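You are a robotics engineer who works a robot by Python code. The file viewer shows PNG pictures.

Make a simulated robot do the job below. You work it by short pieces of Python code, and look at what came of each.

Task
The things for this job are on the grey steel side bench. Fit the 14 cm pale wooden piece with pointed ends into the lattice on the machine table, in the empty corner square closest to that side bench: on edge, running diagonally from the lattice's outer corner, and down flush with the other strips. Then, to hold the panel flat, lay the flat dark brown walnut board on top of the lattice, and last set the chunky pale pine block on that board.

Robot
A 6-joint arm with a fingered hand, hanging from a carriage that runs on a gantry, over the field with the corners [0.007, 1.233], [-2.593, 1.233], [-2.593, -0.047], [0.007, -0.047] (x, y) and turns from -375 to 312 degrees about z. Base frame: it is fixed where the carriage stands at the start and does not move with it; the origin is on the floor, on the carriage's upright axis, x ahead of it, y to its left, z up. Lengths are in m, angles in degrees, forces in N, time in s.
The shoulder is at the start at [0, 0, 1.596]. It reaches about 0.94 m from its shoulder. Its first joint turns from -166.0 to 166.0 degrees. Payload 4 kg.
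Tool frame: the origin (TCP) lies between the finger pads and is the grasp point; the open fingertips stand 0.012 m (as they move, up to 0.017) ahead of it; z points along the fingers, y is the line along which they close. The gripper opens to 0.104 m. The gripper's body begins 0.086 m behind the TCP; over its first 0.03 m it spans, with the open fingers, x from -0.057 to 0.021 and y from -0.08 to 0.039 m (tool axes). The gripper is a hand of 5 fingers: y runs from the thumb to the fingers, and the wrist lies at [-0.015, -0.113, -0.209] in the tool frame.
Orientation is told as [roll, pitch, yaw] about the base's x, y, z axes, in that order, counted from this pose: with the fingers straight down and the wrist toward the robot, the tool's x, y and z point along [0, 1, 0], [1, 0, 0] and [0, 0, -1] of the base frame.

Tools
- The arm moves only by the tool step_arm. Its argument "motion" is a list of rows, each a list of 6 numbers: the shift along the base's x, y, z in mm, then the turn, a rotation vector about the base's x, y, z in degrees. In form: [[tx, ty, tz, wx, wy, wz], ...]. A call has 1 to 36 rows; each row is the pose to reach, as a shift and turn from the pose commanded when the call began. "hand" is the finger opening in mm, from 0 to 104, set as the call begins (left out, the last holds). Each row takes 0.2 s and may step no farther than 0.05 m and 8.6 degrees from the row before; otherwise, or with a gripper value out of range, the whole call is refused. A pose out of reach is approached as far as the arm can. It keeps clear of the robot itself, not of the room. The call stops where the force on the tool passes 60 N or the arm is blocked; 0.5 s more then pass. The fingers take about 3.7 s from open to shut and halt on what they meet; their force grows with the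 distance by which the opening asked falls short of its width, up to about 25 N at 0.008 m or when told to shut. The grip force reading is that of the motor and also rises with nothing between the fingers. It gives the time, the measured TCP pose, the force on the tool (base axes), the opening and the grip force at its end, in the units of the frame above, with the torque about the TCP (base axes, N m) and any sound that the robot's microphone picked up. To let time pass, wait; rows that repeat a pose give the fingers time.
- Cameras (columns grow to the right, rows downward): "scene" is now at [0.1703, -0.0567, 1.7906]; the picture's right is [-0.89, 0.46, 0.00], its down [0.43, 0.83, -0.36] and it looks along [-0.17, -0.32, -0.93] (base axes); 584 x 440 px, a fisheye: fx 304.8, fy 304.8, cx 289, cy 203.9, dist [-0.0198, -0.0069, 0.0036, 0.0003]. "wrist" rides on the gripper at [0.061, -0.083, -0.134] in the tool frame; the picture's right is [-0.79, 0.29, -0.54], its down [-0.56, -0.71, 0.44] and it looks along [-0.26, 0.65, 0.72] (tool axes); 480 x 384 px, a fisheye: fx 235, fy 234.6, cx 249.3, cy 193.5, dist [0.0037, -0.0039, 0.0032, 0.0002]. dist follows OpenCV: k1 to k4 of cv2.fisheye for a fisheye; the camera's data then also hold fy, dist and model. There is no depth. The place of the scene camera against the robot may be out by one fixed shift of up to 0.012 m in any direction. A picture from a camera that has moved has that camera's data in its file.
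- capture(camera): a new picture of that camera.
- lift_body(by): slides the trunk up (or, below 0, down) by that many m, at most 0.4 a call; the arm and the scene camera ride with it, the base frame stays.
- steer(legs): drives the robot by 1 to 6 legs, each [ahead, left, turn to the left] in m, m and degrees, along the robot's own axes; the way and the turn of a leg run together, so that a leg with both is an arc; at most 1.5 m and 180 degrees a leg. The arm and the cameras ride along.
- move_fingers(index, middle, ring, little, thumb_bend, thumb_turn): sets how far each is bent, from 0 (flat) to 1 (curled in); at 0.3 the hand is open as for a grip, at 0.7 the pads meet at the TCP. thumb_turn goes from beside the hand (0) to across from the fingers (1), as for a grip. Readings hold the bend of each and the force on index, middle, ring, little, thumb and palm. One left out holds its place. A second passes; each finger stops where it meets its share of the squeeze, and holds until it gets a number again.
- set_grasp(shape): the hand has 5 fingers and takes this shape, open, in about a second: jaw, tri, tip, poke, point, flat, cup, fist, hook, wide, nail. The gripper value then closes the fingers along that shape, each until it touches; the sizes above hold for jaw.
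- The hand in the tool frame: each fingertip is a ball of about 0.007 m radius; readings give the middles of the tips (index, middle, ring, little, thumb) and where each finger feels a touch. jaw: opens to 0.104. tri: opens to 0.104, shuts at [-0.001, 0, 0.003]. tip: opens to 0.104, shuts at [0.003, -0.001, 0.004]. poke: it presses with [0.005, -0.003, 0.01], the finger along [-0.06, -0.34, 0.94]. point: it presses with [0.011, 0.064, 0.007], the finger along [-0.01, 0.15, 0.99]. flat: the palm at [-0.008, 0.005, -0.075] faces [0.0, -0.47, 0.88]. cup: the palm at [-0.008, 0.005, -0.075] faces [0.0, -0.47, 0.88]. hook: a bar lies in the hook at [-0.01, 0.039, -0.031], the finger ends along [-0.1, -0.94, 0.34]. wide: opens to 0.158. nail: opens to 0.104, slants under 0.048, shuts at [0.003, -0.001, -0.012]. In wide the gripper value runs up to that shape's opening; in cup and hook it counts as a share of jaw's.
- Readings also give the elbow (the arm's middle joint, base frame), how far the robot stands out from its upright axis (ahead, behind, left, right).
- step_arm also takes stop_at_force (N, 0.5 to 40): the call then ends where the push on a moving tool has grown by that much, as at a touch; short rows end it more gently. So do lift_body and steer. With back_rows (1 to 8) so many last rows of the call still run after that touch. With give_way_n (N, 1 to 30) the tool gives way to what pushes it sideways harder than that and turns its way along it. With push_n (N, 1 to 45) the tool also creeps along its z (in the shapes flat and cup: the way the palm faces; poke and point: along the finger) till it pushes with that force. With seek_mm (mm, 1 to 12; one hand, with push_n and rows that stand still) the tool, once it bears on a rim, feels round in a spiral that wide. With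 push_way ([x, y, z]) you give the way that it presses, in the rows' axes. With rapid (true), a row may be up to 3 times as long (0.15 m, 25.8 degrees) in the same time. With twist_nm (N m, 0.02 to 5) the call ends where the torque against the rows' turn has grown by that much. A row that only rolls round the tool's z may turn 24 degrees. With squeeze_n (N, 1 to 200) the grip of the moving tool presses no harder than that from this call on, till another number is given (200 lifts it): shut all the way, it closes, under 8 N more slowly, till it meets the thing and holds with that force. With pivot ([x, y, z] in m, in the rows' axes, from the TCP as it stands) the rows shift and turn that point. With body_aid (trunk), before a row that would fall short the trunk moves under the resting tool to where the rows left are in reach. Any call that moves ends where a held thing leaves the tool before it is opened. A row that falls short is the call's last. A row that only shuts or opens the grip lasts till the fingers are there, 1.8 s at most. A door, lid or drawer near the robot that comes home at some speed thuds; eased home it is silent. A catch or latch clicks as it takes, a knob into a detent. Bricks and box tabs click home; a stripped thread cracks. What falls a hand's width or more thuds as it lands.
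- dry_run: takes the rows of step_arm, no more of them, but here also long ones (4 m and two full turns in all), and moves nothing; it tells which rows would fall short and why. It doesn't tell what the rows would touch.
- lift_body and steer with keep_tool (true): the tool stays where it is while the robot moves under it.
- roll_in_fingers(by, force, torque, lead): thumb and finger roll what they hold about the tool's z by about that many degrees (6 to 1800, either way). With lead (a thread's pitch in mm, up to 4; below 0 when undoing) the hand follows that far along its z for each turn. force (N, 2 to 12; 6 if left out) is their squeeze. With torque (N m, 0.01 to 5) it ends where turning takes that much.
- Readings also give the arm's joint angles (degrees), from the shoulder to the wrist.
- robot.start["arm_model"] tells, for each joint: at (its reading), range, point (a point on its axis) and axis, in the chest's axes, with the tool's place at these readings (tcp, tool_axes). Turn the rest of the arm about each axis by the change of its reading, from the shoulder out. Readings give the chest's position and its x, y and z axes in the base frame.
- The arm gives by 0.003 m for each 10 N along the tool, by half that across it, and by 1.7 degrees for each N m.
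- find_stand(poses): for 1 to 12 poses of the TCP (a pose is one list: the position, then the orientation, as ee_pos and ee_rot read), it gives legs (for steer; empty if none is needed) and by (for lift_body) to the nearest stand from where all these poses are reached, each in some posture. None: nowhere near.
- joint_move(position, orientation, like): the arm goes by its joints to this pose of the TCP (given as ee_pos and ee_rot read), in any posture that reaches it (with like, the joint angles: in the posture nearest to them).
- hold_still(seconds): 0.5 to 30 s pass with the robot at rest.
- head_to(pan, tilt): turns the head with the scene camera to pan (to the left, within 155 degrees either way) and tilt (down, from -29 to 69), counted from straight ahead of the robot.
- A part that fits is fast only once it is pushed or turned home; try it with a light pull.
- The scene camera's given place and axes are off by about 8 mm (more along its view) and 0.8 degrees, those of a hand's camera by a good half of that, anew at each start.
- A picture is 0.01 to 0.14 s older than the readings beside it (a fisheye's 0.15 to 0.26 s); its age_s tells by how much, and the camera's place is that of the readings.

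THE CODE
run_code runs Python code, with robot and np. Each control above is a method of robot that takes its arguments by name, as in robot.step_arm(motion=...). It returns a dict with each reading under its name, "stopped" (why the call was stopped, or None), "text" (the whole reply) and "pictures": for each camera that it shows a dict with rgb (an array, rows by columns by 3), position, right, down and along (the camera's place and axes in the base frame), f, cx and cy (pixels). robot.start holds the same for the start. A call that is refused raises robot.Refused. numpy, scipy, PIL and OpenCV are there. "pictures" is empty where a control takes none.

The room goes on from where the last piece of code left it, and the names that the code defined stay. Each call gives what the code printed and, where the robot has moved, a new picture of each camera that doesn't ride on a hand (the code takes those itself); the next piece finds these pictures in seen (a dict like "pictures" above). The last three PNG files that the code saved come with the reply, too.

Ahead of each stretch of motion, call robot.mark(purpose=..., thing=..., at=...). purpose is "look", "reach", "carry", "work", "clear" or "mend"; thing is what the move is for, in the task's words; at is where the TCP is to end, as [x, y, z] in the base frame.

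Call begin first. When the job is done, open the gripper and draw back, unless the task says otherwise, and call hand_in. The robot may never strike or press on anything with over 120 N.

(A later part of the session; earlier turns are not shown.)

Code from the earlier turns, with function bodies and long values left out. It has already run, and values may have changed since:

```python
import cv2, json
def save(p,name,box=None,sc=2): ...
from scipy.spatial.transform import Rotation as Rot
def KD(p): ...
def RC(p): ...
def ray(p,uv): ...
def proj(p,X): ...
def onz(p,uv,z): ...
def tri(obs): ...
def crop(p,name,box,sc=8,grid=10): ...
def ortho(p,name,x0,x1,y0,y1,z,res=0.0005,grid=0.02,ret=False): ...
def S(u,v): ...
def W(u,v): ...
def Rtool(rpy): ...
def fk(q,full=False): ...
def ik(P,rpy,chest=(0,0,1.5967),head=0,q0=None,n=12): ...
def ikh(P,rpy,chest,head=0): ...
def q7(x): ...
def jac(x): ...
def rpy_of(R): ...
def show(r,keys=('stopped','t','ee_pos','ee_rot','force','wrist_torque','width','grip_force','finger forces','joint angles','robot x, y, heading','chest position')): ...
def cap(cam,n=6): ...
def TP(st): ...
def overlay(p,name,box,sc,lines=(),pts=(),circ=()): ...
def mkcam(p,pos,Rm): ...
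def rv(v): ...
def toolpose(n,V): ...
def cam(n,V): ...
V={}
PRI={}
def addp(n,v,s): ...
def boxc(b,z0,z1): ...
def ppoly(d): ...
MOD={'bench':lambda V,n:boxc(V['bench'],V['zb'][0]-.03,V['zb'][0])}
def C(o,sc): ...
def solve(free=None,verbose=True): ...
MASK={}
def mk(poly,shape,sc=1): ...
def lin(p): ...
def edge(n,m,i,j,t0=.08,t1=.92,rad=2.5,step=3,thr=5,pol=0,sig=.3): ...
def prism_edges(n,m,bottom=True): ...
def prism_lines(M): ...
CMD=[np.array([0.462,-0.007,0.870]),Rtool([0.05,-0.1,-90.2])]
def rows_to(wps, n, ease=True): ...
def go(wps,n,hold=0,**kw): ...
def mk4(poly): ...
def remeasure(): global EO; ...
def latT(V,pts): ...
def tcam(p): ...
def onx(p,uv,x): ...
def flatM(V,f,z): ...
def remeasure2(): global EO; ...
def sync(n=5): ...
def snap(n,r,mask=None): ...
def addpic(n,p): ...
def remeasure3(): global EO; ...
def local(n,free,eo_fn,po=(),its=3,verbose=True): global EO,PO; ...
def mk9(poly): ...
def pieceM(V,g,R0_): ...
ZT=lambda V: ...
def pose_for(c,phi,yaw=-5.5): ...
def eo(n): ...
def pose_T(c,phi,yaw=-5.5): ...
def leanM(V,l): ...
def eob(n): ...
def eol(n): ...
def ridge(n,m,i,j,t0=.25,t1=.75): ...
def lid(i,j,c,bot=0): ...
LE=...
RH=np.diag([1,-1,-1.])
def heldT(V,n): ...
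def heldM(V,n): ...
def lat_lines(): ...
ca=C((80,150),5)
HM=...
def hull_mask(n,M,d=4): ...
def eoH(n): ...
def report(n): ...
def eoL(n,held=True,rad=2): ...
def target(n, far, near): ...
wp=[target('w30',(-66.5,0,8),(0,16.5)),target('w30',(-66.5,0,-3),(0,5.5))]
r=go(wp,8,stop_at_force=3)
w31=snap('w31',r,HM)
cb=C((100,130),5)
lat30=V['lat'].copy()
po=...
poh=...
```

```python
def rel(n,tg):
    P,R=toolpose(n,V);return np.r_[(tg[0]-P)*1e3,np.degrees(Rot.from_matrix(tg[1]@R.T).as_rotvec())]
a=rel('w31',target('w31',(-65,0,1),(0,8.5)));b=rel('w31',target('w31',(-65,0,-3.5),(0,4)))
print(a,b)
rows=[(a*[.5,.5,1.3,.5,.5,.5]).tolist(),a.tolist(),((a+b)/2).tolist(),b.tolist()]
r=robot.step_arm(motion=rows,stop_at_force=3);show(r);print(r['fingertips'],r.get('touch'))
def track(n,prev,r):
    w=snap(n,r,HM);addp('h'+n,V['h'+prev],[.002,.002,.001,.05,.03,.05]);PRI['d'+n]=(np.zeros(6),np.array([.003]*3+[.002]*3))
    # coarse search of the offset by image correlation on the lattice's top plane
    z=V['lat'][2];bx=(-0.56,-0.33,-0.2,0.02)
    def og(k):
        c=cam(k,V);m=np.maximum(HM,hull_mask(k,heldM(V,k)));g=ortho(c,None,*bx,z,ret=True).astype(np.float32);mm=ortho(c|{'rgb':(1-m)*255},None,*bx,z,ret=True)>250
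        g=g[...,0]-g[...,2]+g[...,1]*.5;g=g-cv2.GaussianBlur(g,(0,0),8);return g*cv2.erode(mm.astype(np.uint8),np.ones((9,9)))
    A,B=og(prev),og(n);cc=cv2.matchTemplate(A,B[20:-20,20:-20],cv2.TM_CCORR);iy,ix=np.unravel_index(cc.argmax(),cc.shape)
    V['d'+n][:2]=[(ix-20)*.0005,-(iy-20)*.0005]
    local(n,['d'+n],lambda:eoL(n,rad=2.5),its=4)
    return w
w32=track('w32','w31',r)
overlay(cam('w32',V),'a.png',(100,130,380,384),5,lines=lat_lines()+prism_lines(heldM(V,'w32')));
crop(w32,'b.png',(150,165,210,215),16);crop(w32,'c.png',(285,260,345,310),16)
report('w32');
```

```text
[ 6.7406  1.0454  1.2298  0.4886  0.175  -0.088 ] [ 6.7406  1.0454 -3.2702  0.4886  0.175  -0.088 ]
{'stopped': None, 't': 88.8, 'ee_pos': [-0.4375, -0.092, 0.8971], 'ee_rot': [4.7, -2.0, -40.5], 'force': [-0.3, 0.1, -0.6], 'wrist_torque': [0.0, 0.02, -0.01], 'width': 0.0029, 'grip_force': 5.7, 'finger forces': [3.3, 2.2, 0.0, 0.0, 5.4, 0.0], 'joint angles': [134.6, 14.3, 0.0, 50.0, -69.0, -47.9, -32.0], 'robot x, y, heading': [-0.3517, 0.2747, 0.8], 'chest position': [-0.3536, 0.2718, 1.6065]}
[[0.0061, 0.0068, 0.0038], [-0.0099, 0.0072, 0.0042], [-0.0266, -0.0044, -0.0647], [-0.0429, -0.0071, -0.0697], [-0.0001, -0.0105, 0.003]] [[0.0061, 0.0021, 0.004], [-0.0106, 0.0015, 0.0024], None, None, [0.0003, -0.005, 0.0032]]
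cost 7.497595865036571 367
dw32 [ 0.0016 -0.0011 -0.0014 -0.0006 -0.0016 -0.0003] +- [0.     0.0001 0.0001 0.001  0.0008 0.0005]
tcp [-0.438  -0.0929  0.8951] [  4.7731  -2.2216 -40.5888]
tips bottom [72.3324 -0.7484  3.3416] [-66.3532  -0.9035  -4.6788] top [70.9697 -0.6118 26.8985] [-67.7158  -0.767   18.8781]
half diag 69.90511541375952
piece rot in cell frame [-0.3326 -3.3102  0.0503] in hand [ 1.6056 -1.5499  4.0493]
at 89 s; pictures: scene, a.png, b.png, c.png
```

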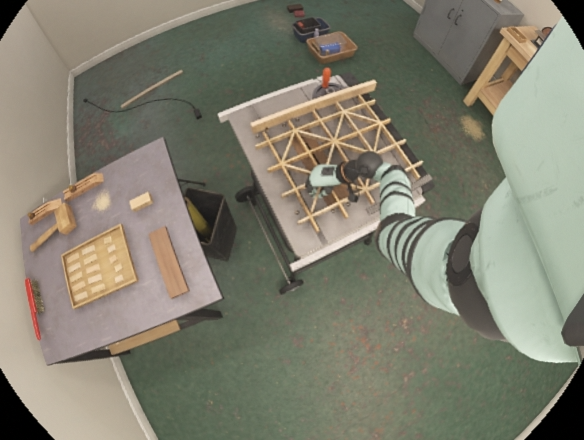

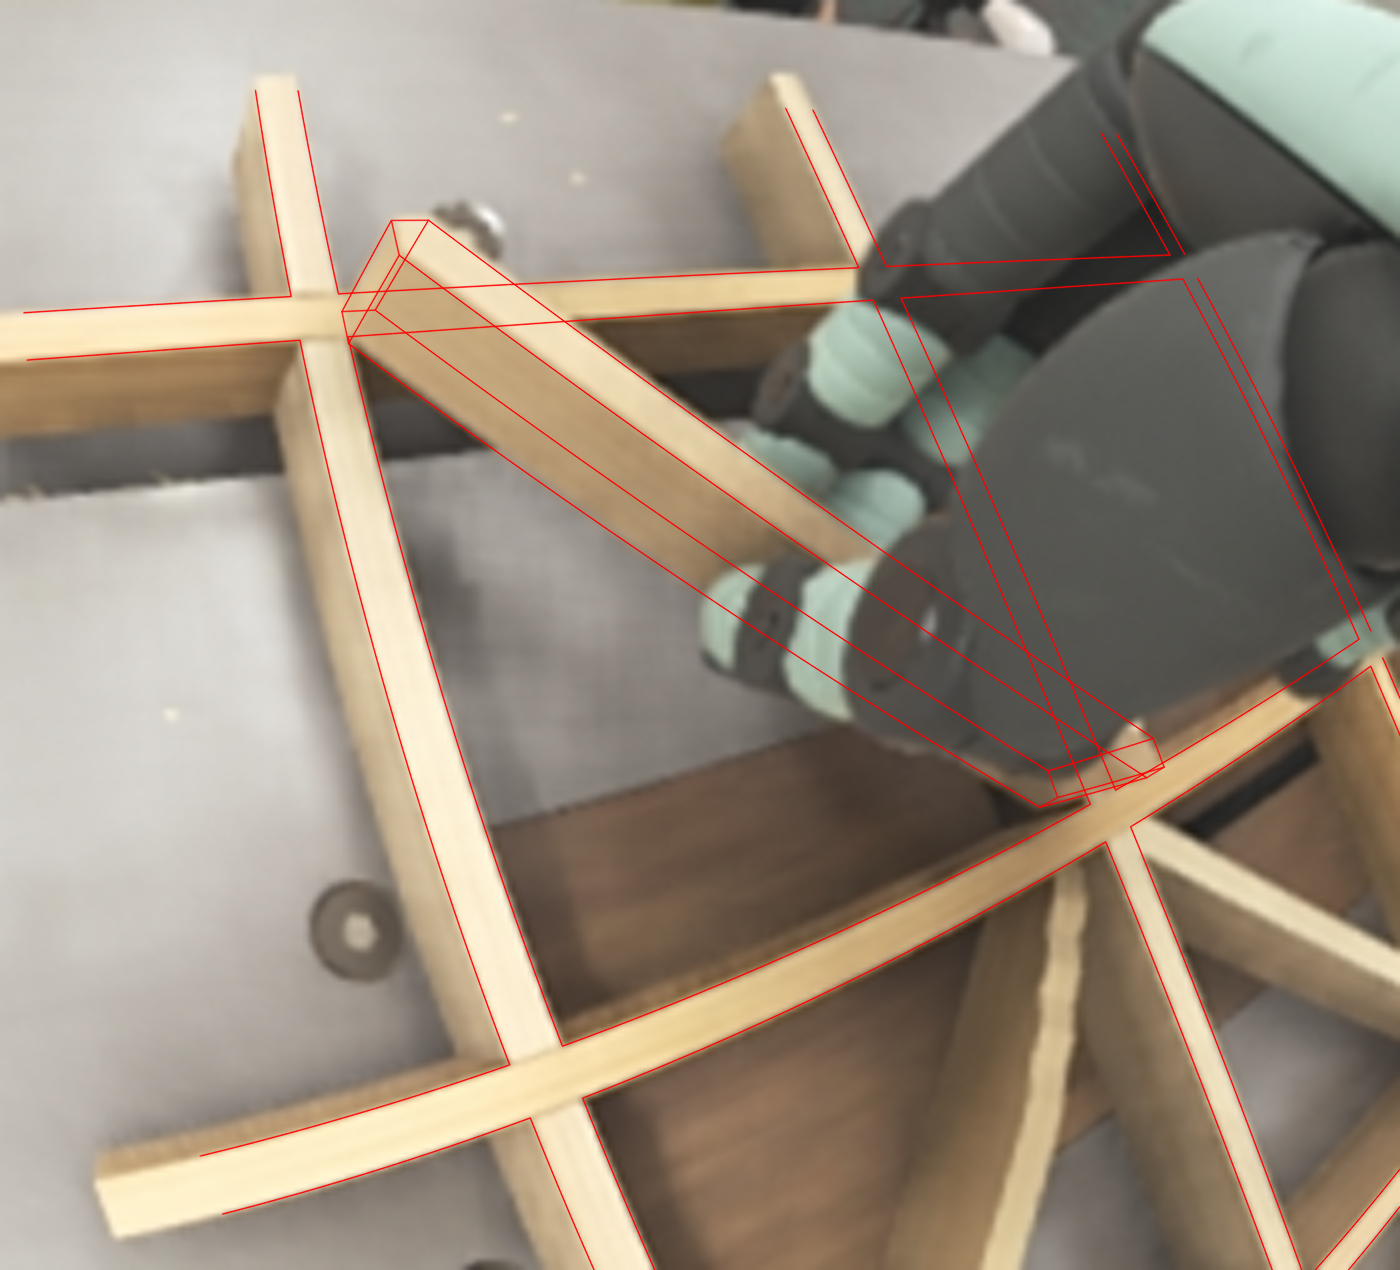

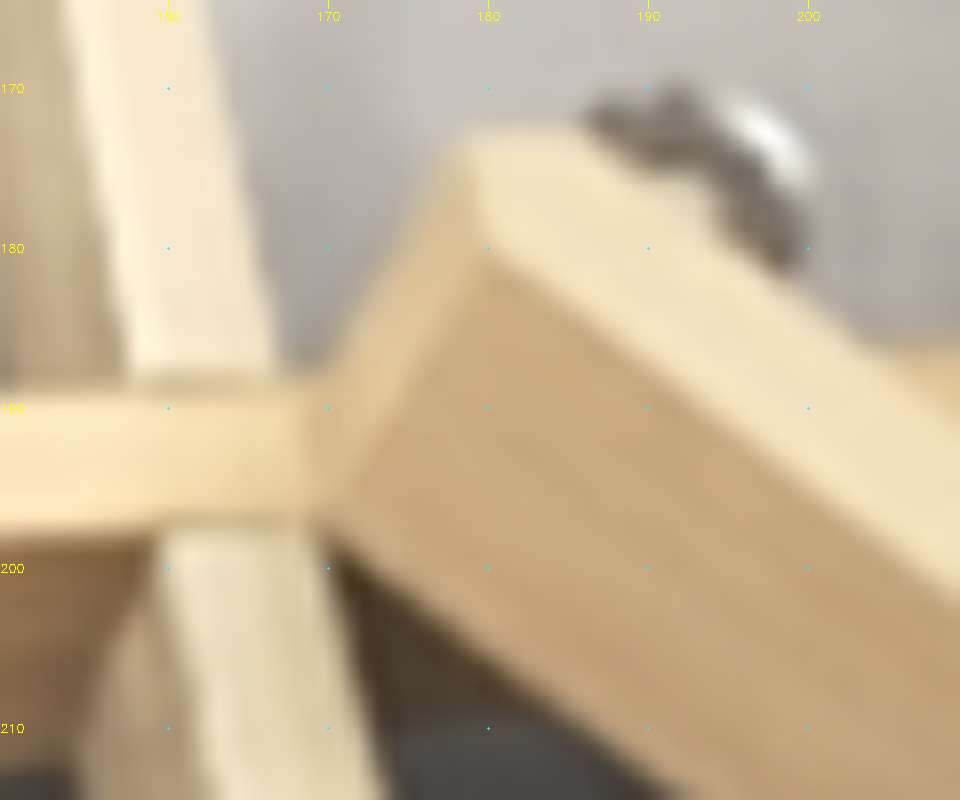

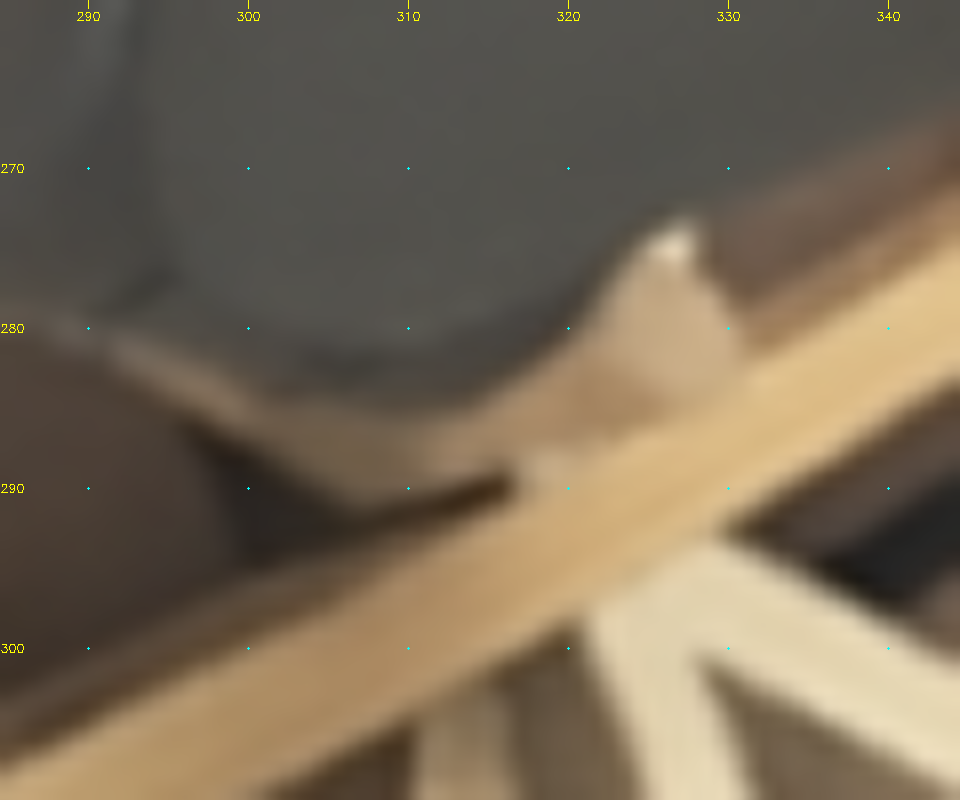

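```python
def eoH(n):
    MASK[n]=HM
    out=sum([edge(n,'held',i,j,t0,t1,rad=1.5,step=st,pol=po_) for i,j,t0,t1,st,po_ in[(1,2,.03,.52,3,0),(5,4,.16,.5,3,0),(7,8,.06,.42,3,0),(0,6,.12,.7,2,0)]],[])
    return out
poh=[('w32','held',i,np.array(uv),s) for i,uv,s in[(0,(178.4,172.7),.6),(1,(180,179.9),.6),(6,(168.2,191.2),.8),(7,(169.7,197.3),.7),(3,(331.7,283.3),.6),(4,(329.6,277.7),.6),(8,(306.3,291.8),.5)]]
local('w32',['hw32'],lambda:eoH('w32'),po=poh)
report('w32');
```

```text
cost 2.662571501139389 86
hw32 [-0.0007 -0.0018  0.0017  0.0304 -0.0182  0.0761] +- [0.0001 0.0003 0.0005 0.0082 0.0093 0.0069]
tcp [-0.438  -0.0929  0.8951] [  4.7731  -2.2216 -40.5888]
tips bottom [72.4532 -1.1475  3.9467] [-66.1548  -0.5726  -5.2996] top [70.8828 -1.0758 27.491 ] [-67.7252  -0.5009  18.2447]
half diag 69.90511541375952
piece rot in cell frame [-0.1655 -3.8162 -0.2469] in hand [ 1.7417 -1.0436  4.3618]
at 89 s; pictures: none, as the robot has not moved
```

```python
robot.mark(purpose='work',thing='pale wooden piece with pointed ends',at=[-0.441,-0.095,0.873])
b=rel('w32',target('w32',(-69.9,0,-5),(0,2.6)));print(b)
r=robot.step_arm(motion=[(b*k).tolist() for k in(.4,.75,1)],stop_at_force=3);show(r);print(r['fingertips'],r.get('touch'))
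w33=track('w33','w32',r)
overlay(cam('w33',V),'a.png',(100,130,380,384),5,lines=lat_lines()+prism_lines(heldM(V,'w33')));
crop(w33,'b.png',(150,165,210,215),16);crop(w33,'c.png',(285,260,345,310),16)
report('w33');
```

```text
[-3.0571 -1.9332 -0.5283 -0.3734  0.5903  0.2513]
{'stopped': None, 't': 89.9, 'ee_pos': [-0.4411, -0.0915, 0.8964], 'ee_rot': [4.1, -1.8, -40.1], 'force': [0.4, -0.2, 0.5], 'wrist_torque': [0.01, 0.0, 0.0], 'width': 0.0029, 'grip_force': 6.6, 'finger forces': [3.3, 1.9, 0.0, 0.1, 5.4, 0.0], 'joint angles': [134.6, 14.5, 0.0, 49.9, -68.4, -48.1, -33.2], 'robot x, y, heading': [-0.3517, 0.2747, 0.8], 'chest position': [-0.3536, 0.2717, 1.6065]}
[[0.0061, 0.0068, 0.0038], [-0.0099, 0.0072, 0.0042], [-0.0266, -0.0044, -0.0647], [-0.0429, -0.0071, -0.0697], [-0.0001, -0.0105, 0.003]] [[0.0058, 0.0021, 0.0038], [-0.0102, 0.0018, 0.0038], None, None, [-0.0004, -0.0039, 0.0034]]
cost 8.730229369718447 371
dw33 [-0.0004 -0.0001 -0.0002 -0.0011 -0.0005 -0.0009] +- [0.     0.0001 0.0001 0.001  0.0008 0.0005]
tcp [-0.4409 -0.0931  0.8941] [  4.1219  -1.8285 -39.9891]
tips bottom [70.1931  1.4912  2.1276] [-68.5072   0.7264  -5.4812] top [68.9022  1.4063 25.6878] [-69.7981   0.6414  18.079 ]
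half diag 69.90511541375952
piece rot in cell frame [ 0.1956 -3.138   0.3191] in hand [ 1.7417 -1.0436  4.3618]
at 90 s; pictures: scene, a.png, b.png, c.png
```

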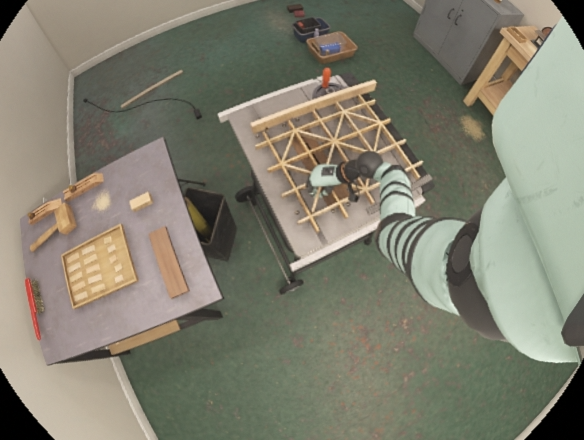

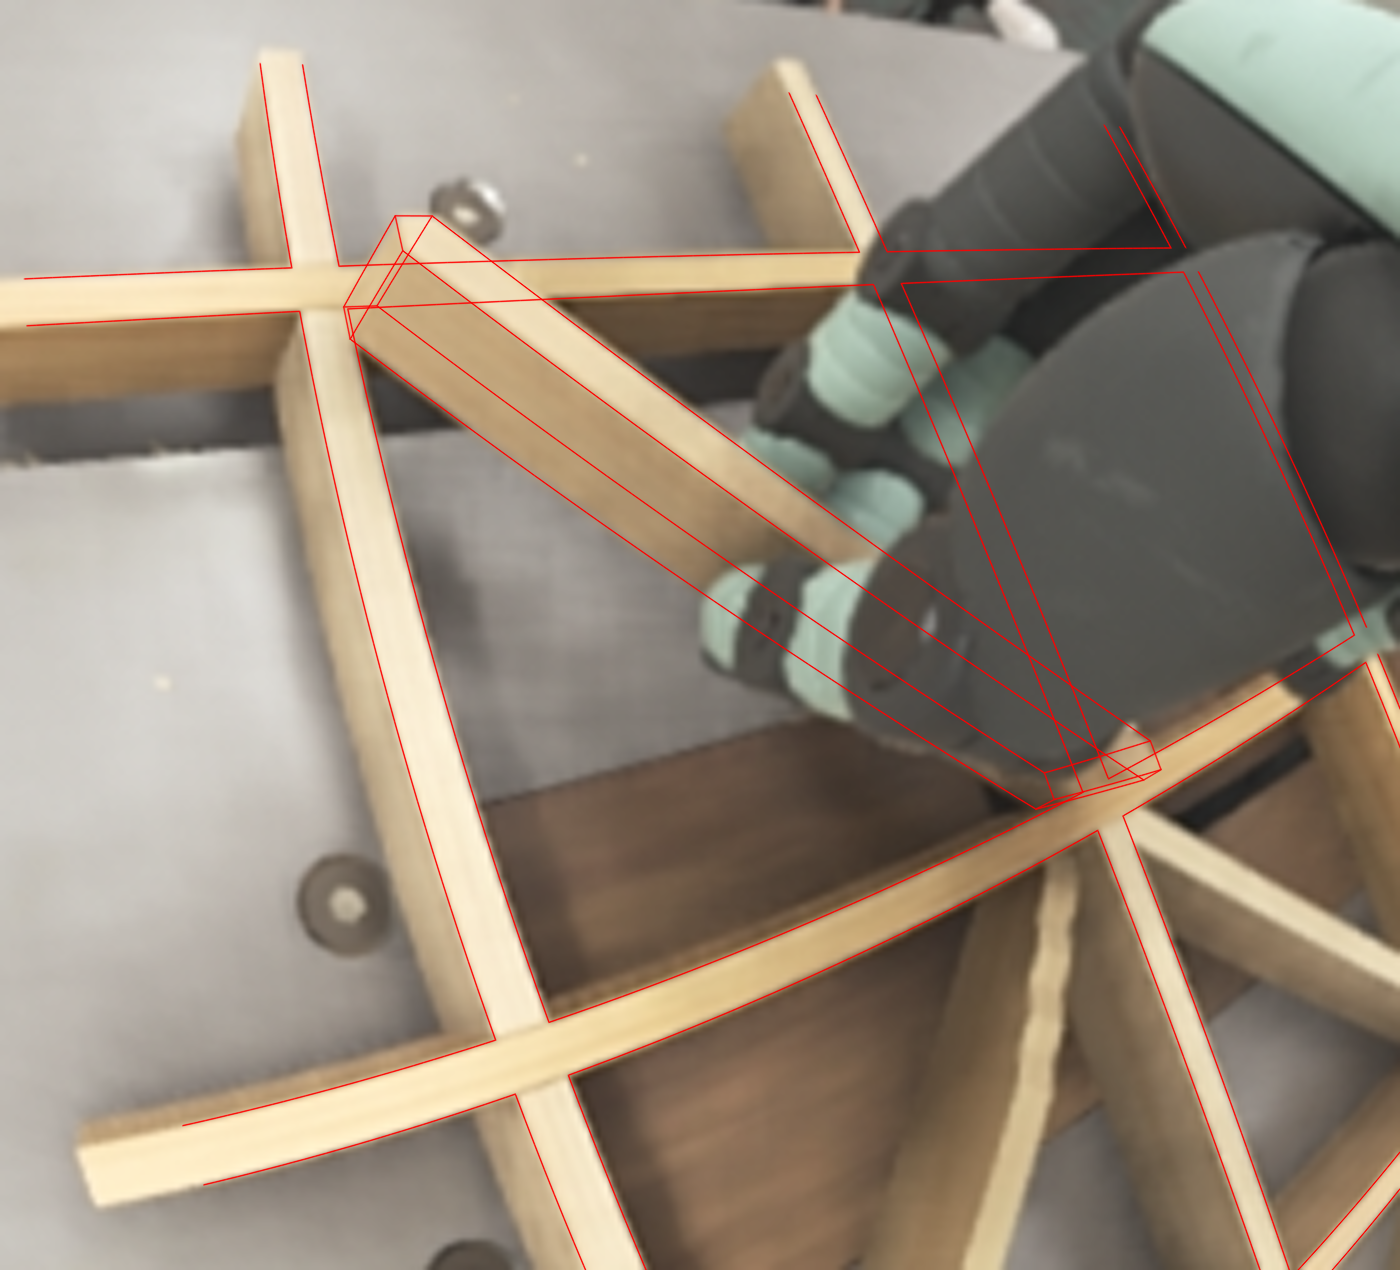

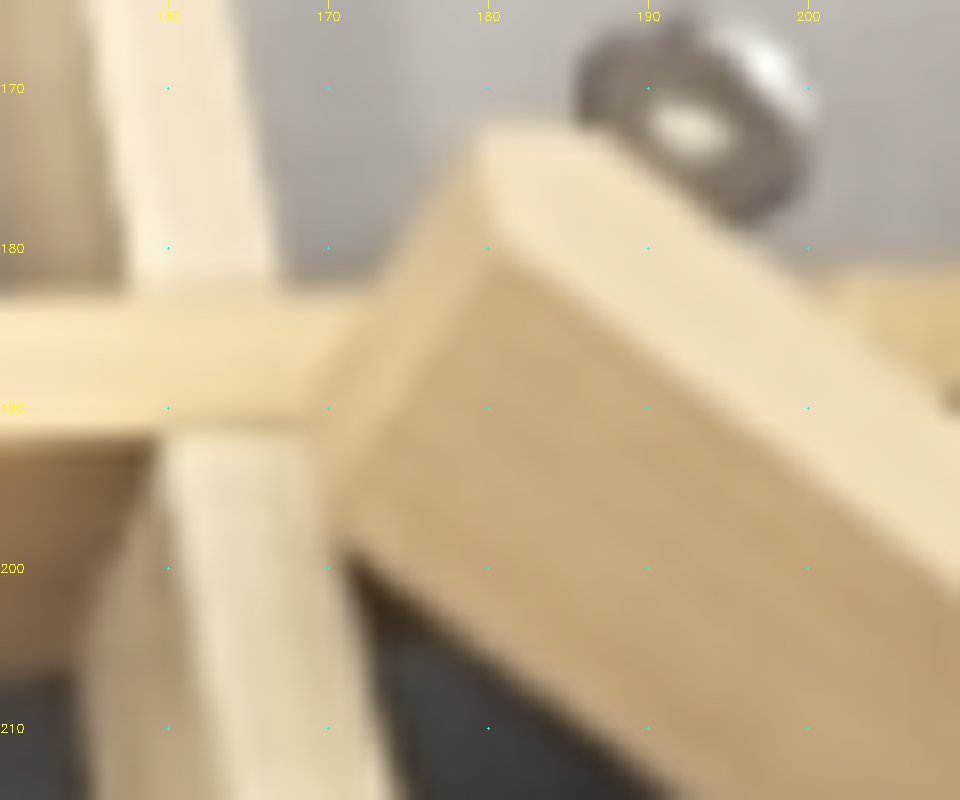

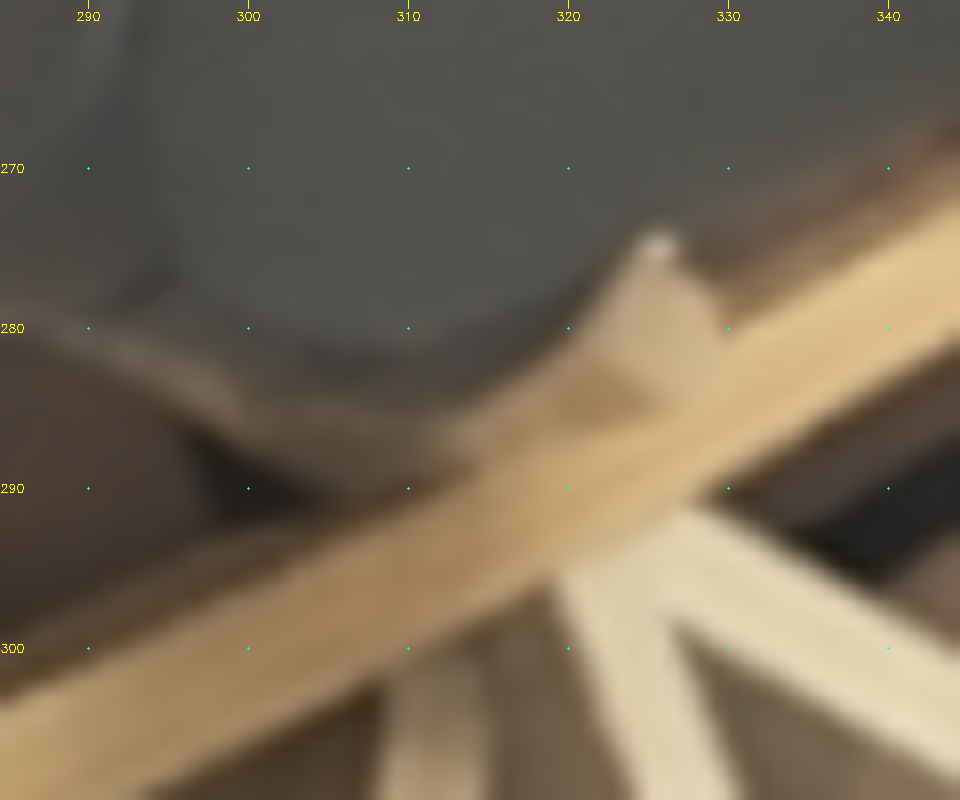

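```python
r=robot.step_arm(motion=[[0,-0.9,-0.2,0,0,0],[0,-1.7,-0.5,0,0,0]],stop_at_force=3);show(r);print(r['fingertips'],r.get('touch'))
w34=track('w34','w33',r)
overlay(cam('w34',V),'a.png',(100,130,380,384),5,lines=lat_lines()+prism_lines(heldM(V,'w34')));
crop(w34,'b.png',(150,165,210,215),16);crop(w34,'c.png',(285,260,345,310),16)
report('w34');
```

```text
{'stopped': None, 't': 90.5, 'ee_pos': [-0.4395, -0.0928, 0.8944], 'ee_rot': [4.2, -1.8, -39.9], 'force': [0.5, 0.8, -0.2], 'wrist_torque': [0.02, -0.02, -0.02], 'width': 0.003, 'grip_force': 5.7, 'finger forces': [3.5, 1.8, 0.1, 0.1, 5.6, 0.1], 'joint angles': [134.3, 14.7, 0.0, 49.3, -67.9, -47.9, -33.6], 'robot x, y, heading': [-0.3517, 0.2747, 0.8], 'chest position': [-0.3535, 0.2718, 1.6065]}
[[0.0061, 0.0068, 0.0038], [-0.0099, 0.0072, 0.0042], [-0.0266, -0.0044, -0.0647], [-0.0429, -0.0071, -0.0697], [-0.0001, -0.0105, 0.003]] [[0.0068, 0.0024, 0.0048], [-0.0102, 0.0008, 0.0039], None, None, [-0.0001, -0.0058, 0.0031]]
cost 8.608210841023025 372
dw34 [-0.0003  0.0002 -0.0013 -0.0017 -0.0017 -0.0002] +- [0.     0.0001 0.0001 0.001  0.0009 0.0005]
tcp [-0.4411 -0.0938  0.8936] [  4.1521  -1.816  -40.0422]
tips bottom [69.5844  1.1203  1.6375] [-69.1262   0.4857  -6.0377] top [68.2807  1.031  25.1969] [-70.4299   0.3964  17.5217]
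half diag 69.90511541375952
piece rot in cell frame [ 0.209  -3.1672  0.2665] in hand [ 1.7417 -1.0436  4.3618]
at 91 s; pictures: scene, a.png, b.png, c.png
```

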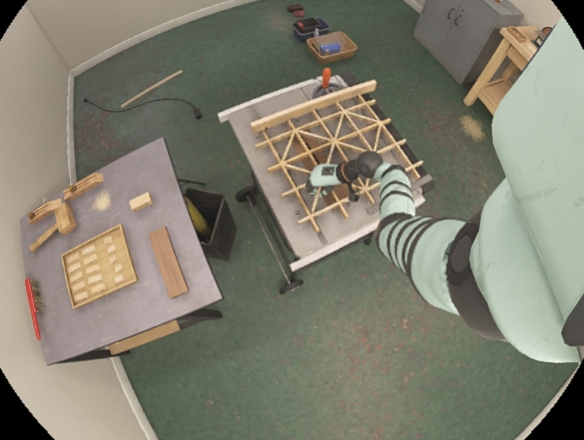

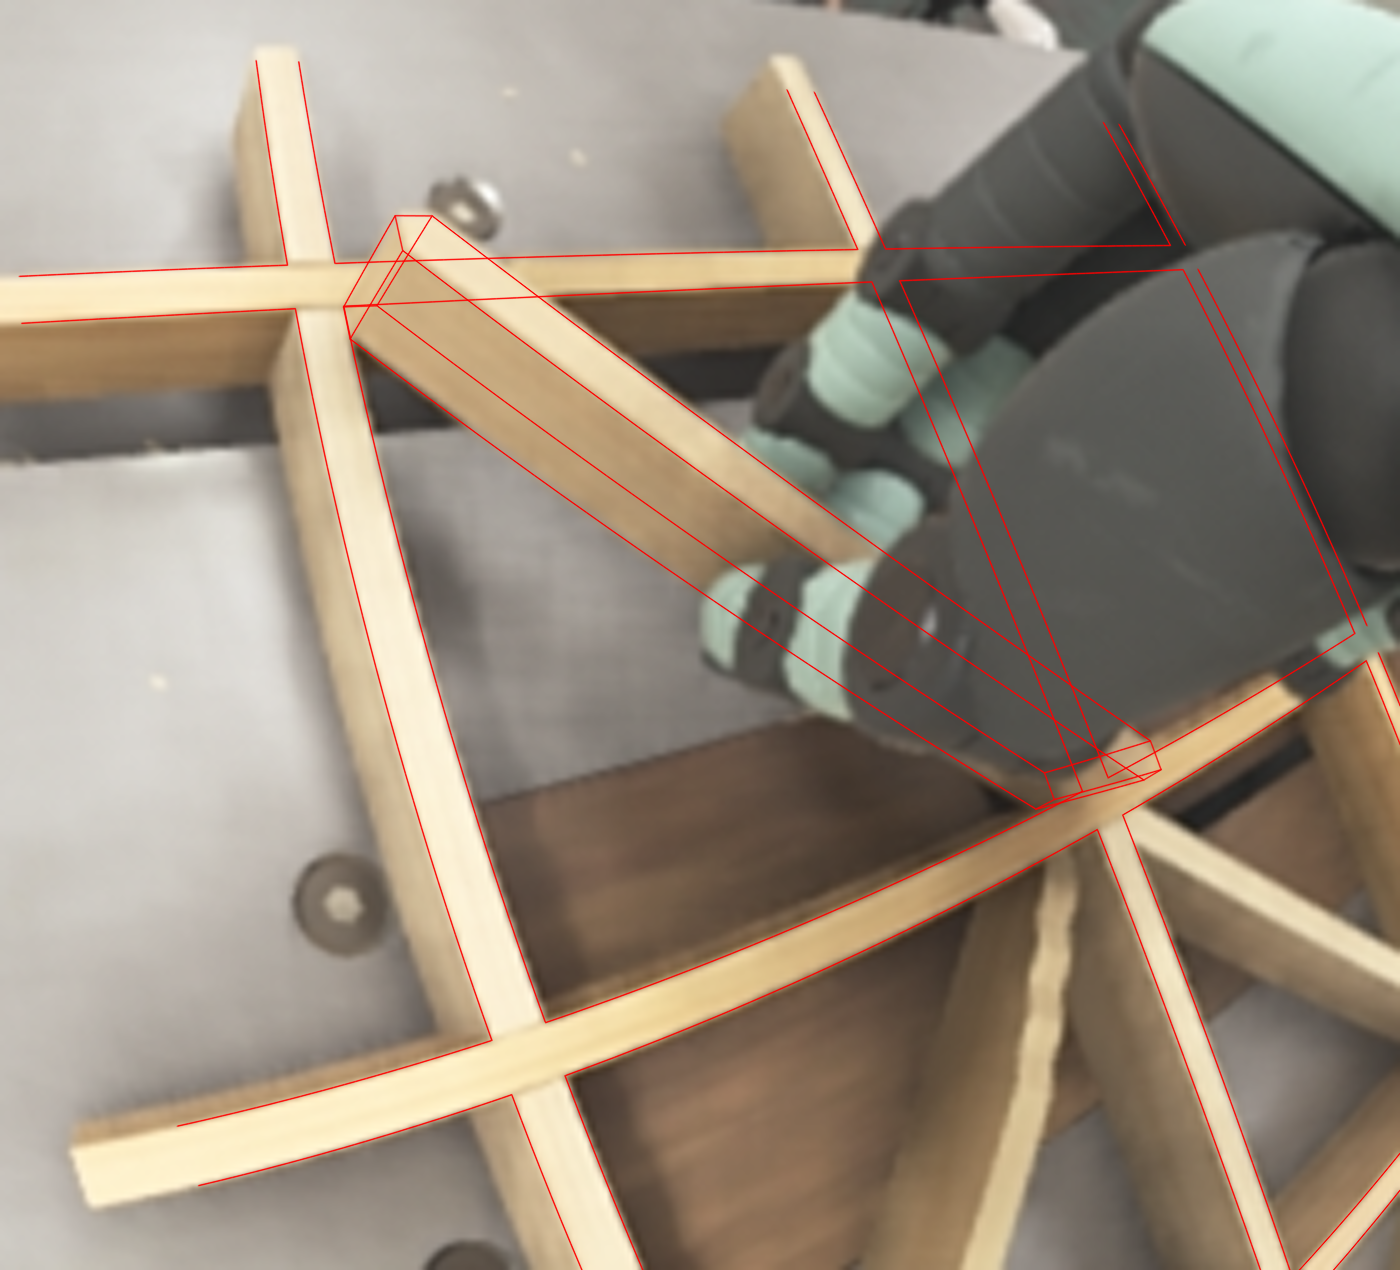

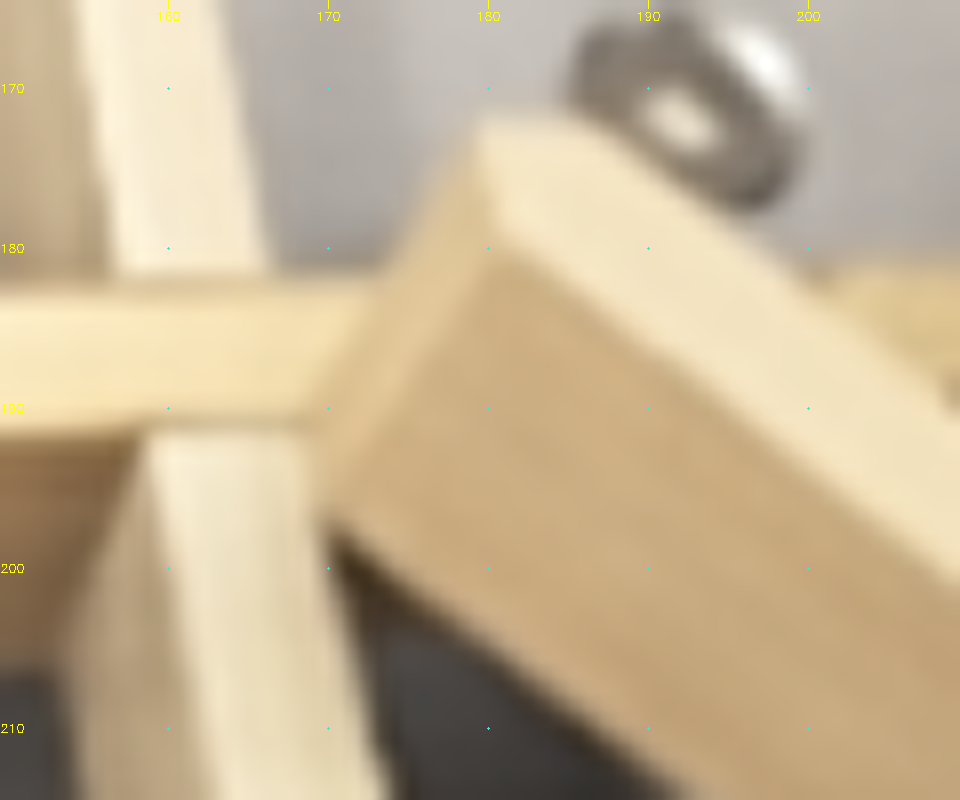

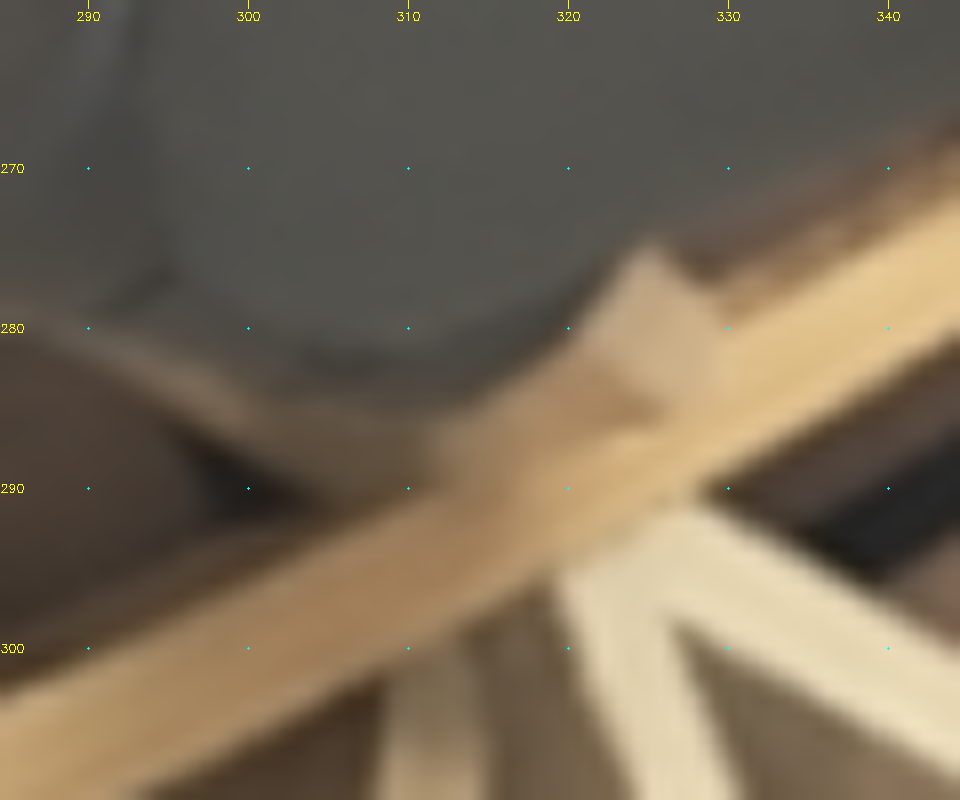

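```python
poh=[('w34','held',i,np.array(uv),s) for i,uv,s in[(0,(178.7,171.9),.6),(1,(180.3,179.2),.6),(6,(168.5,190.5),.8),(7,(169.8,196.8),.7),(3,(330.5,283.1),.8),(4,(328.4,277.6),.6),(2,(326.2,285.7),.6)]]
local('w34',['hw34'],lambda:eoH('w34'),po=poh)
report('w34')
Q=report('w34');M=(heldM(V,'w34')-Q[0])@Q[1]*1e3;f=M[9]
a=rel('w34',target('w34',(f[0]-0.2,f[1]-0.2,f[2]),(-0.2,0.8)));b=rel('w34',target('w34',(f[0]-0.3,f[1]-0.2,f[2]),(-0.2,-2.5)));print(a,b)
r=robot.step_arm(motion=[a.tolist(),((a+b)/2).tolist(),b.tolist()],stop_at_force=3);show(r);print(r['fingertips'],r.get('touch'))
w35=track('w35','w34',r)
overlay(cam('w35',V),'a.png',(100,130,380,384),5,lines=lat_lines()+prism_lines(heldM(V,'w35')));
crop(w35,'b.png',(150,165,210,215),16);crop(w35,'c.png',(285,260,345,310),16)
report('w35');
```

```text
cost 4.435201921623738 85
hw34 [-0.0006 -0.0014  0.0022  0.0384 -0.0051  0.0762] +- [0.0001 0.0003 0.0005 0.0087 0.0105 0.0079]
tcp [-0.4411 -0.0938  0.8936] [  4.1521  -1.816  -40.0422]
tips bottom [69.7995  0.8699  2.0738] [-68.8013   0.2172  -7.3783] top [68.195   0.5783 25.6131] [-70.4058  -0.0744  16.1609]
half diag 69.90511541375952
piece rot in cell frame [ 0.6978 -3.9003  0.2921] in hand [ 2.2012 -0.2911  4.3639]
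tcp [-0.4411 -0.0938  0.8936] [  4.1521  -1.816  -40.0422]
tips bottom [69.7995  0.8699  2.0738] [-68.8013   0.2172  -7.3783] top [68.195   0.5783 25.6131] [-70.4058  -0.0744  16.1609]
half diag 69.90511541375952
piece rot in cell frame [ 0.6978 -3.9003  0.2921] in hand [ 2.2012 -0.2911  4.3639]
[ 0.3034 -0.3541 -0.6191 -0.8578 -0.1215 -0.4022] [ 0.5228 -0.132  -2.2705 -1.8305  0.8326 -0.3939]
{'stopped': None, 't': 91.4, 'ee_pos': [-0.4404, -0.0936, 0.8922], 'ee_rot': [2.4, -2.8, -40.5], 'force': [-0.2, 0.2, 0.1], 'wrist_torque': [0.03, 0.0, 0.0], 'width': 0.003, 'grip_force': 6.2, 'finger forces': [3.3, 2.2, 0.1, 0.0, 5.5, 0.0], 'joint angles': [134.9, 13.2, 0.0, 50.9, -67.1, -46.4, -35.3], 'robot x, y, heading': [-0.3517, 0.2748, 0.8], 'chest position': [-0.3535, 0.2718, 1.6065]}
[[0.0061, 0.0068, 0.0038], [-0.0099, 0.0072, 0.0042], [-0.0266, -0.0044, -0.0647], [-0.0429, -0.0071, -0.0697], [-0.0001, -0.0105, 0.003]] [[0.006, 0.0025, 0.0044], [-0.0103, 0.0013, 0.003], None, None, [-0.0002, -0.0049, 0.0023]]
cost 19.63745214633467 378
dw35 [ 0.0003 -0.002   0.0006  0.0063 -0.0019  0.002 ] +- [0.     0.0001 0.0001 0.001  0.0008 0.0005]
tcp [-0.4398 -0.0951  0.8912] [  2.648   -2.5401 -40.4454]
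tips bottom [69.5436 -1.71   -2.0976] [-69.2525  -1.3568  -8.0432] top [68.5308 -1.6479 21.4755] [-70.2653  -1.2947  15.5299]
half diag 69.90511541375952
piece rot in cell frame [-0.1489 -2.4565 -0.1484] in hand [ 2.2012 -0.2911  4.3639]
at 91 s; pictures: scene, a.png, b.png, c.png
```

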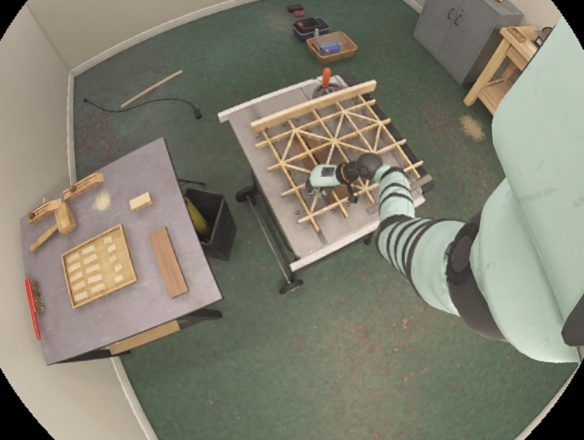

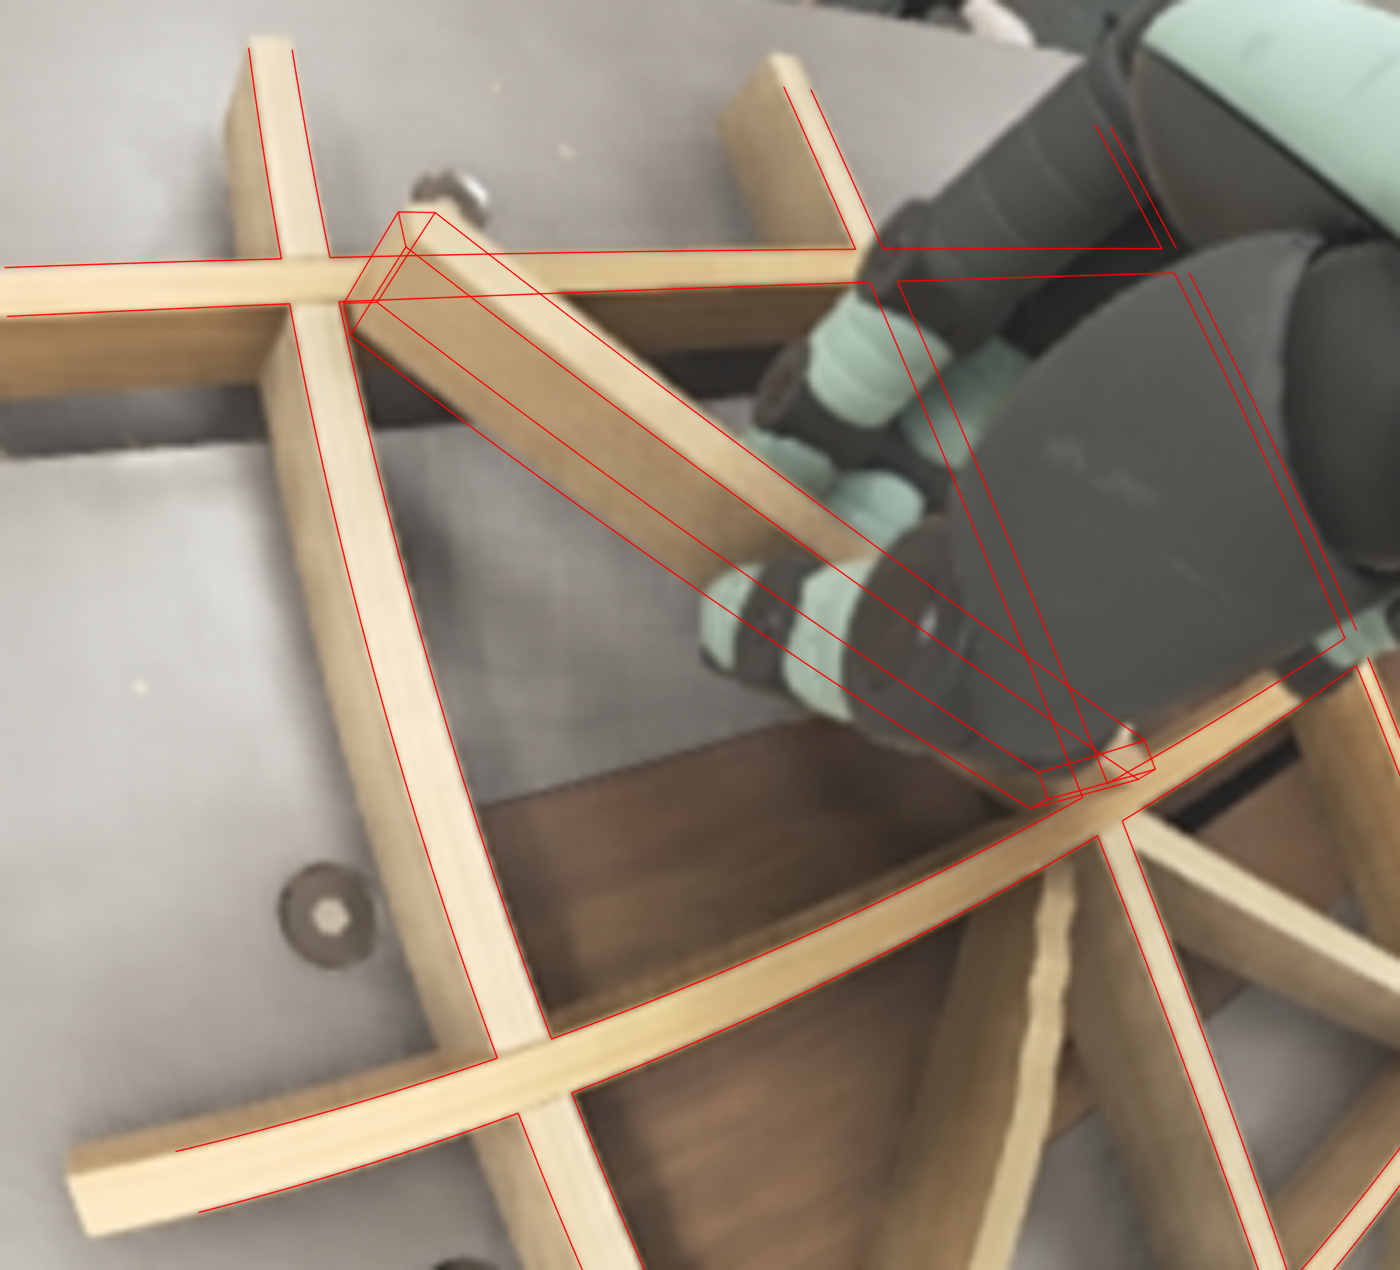

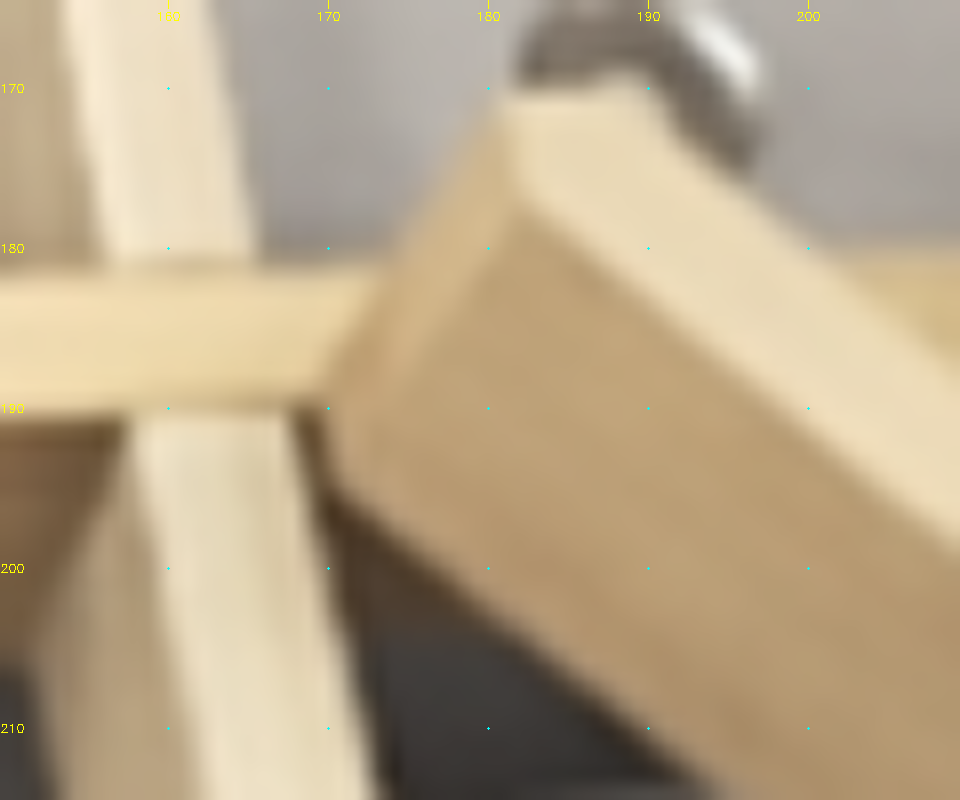

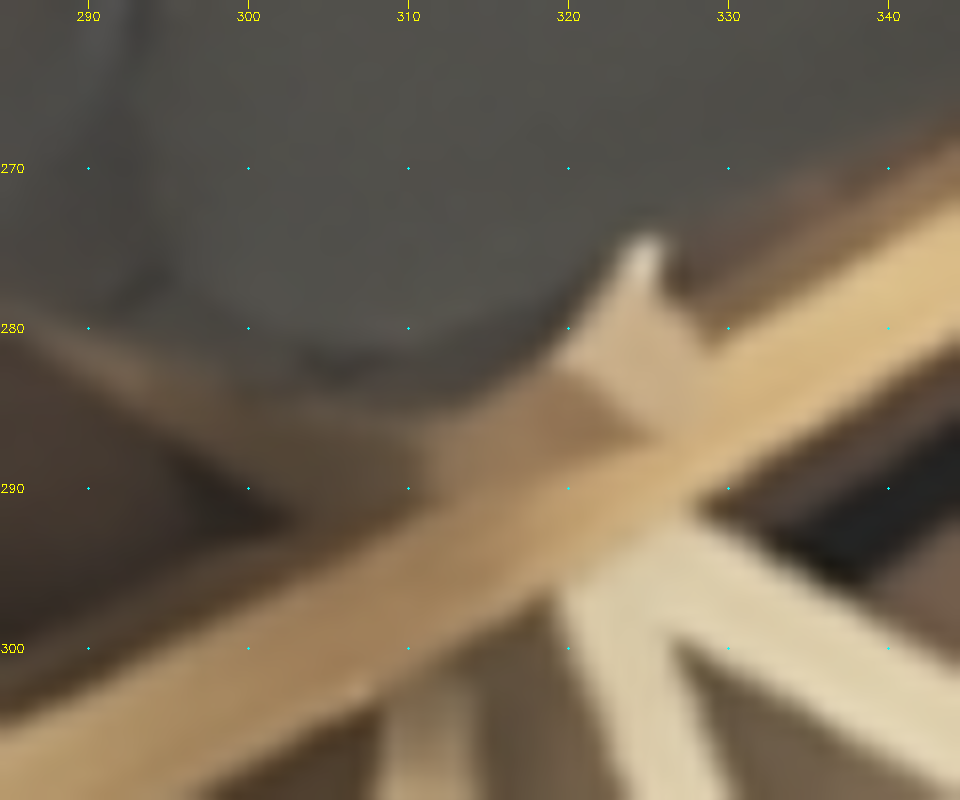

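```python
lv=np.array([-0.707,0.707,0])
rows=[[-0.6,0.25,0,0,0,0],[-1.0,0.4,-0.3,*(lv*0.25)],[-1.25,0.5,-0.9,*(lv*0.75)],[-1.4,0.6,-1.7,*(lv*1.4)]]
r=robot.step_arm(motion=[list(map(float,x)) for x in rows],stop_at_force=3);show(r);print(r['fingertips'],r.get('touch'))
w36=track('w36','w35',r)
overlay(cam('w36',V),'a.png',(100,130,380,384),5,lines=lat_lines()+prism_lines(heldM(V,'w36')));
crop(w36,'b.png',(150,165,210,215),16);crop(w36,'c.png',(285,260,345,310),16)
report('w36');
```

```text
{'stopped': None, 't': 92.7, 'ee_pos': [-0.4409, -0.0953, 0.8922], 'ee_rot': [0.6, -2.3, -40.4], 'force': [-0.8, -0.6, 0.3], 'wrist_torque': [-0.03, -0.01, -0.01], 'width': 0.0029, 'grip_force': 6.0, 'finger forces': [3.4, 2.1, 0.1, 0.0, 5.5, 0.0], 'joint angles': [134.8, 11.8, 0.0, 53.4, -66.2, -46.4, -36.2], 'robot x, y, heading': [-0.3517, 0.2747, 0.8], 'chest position': [-0.3535, 0.2718, 1.6065]}
[[0.0061, 0.0068, 0.0038], [-0.0099, 0.0072, 0.0042], [-0.0266, -0.0044, -0.0647], [-0.0429, -0.0071, -0.0697], [-0.0001, -0.0105, 0.003]] [[0.0059, 0.0021, 0.0037], [-0.0095, 0.001, 0.0042], None, None, [0.0004, -0.0041, 0.0028]]
cost 18.506241084646202 374
dw36 [ 0.0017 -0.0005 -0.0018  0.0039  0.0017  0.0011] +- [0.     0.0001 0.0001 0.001  0.0008 0.0005]
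tcp [-0.4406 -0.0936  0.8898] [  0.8692  -2.0588 -40.4403]
tips bottom [69.5961 -0.0679 -5.7143] [-69.3119   0.4725  -7.2882] top [69.3292 -0.1483 17.879 ] [-69.5788   0.3921  16.3051]
half diag 69.90511541375952
piece rot in cell frame [ 0.1998 -0.6487 -0.2198] in hand [ 2.2012 -0.2911  4.3639]
at 93 s; pictures: scene, a.png, b.png, c.png
```

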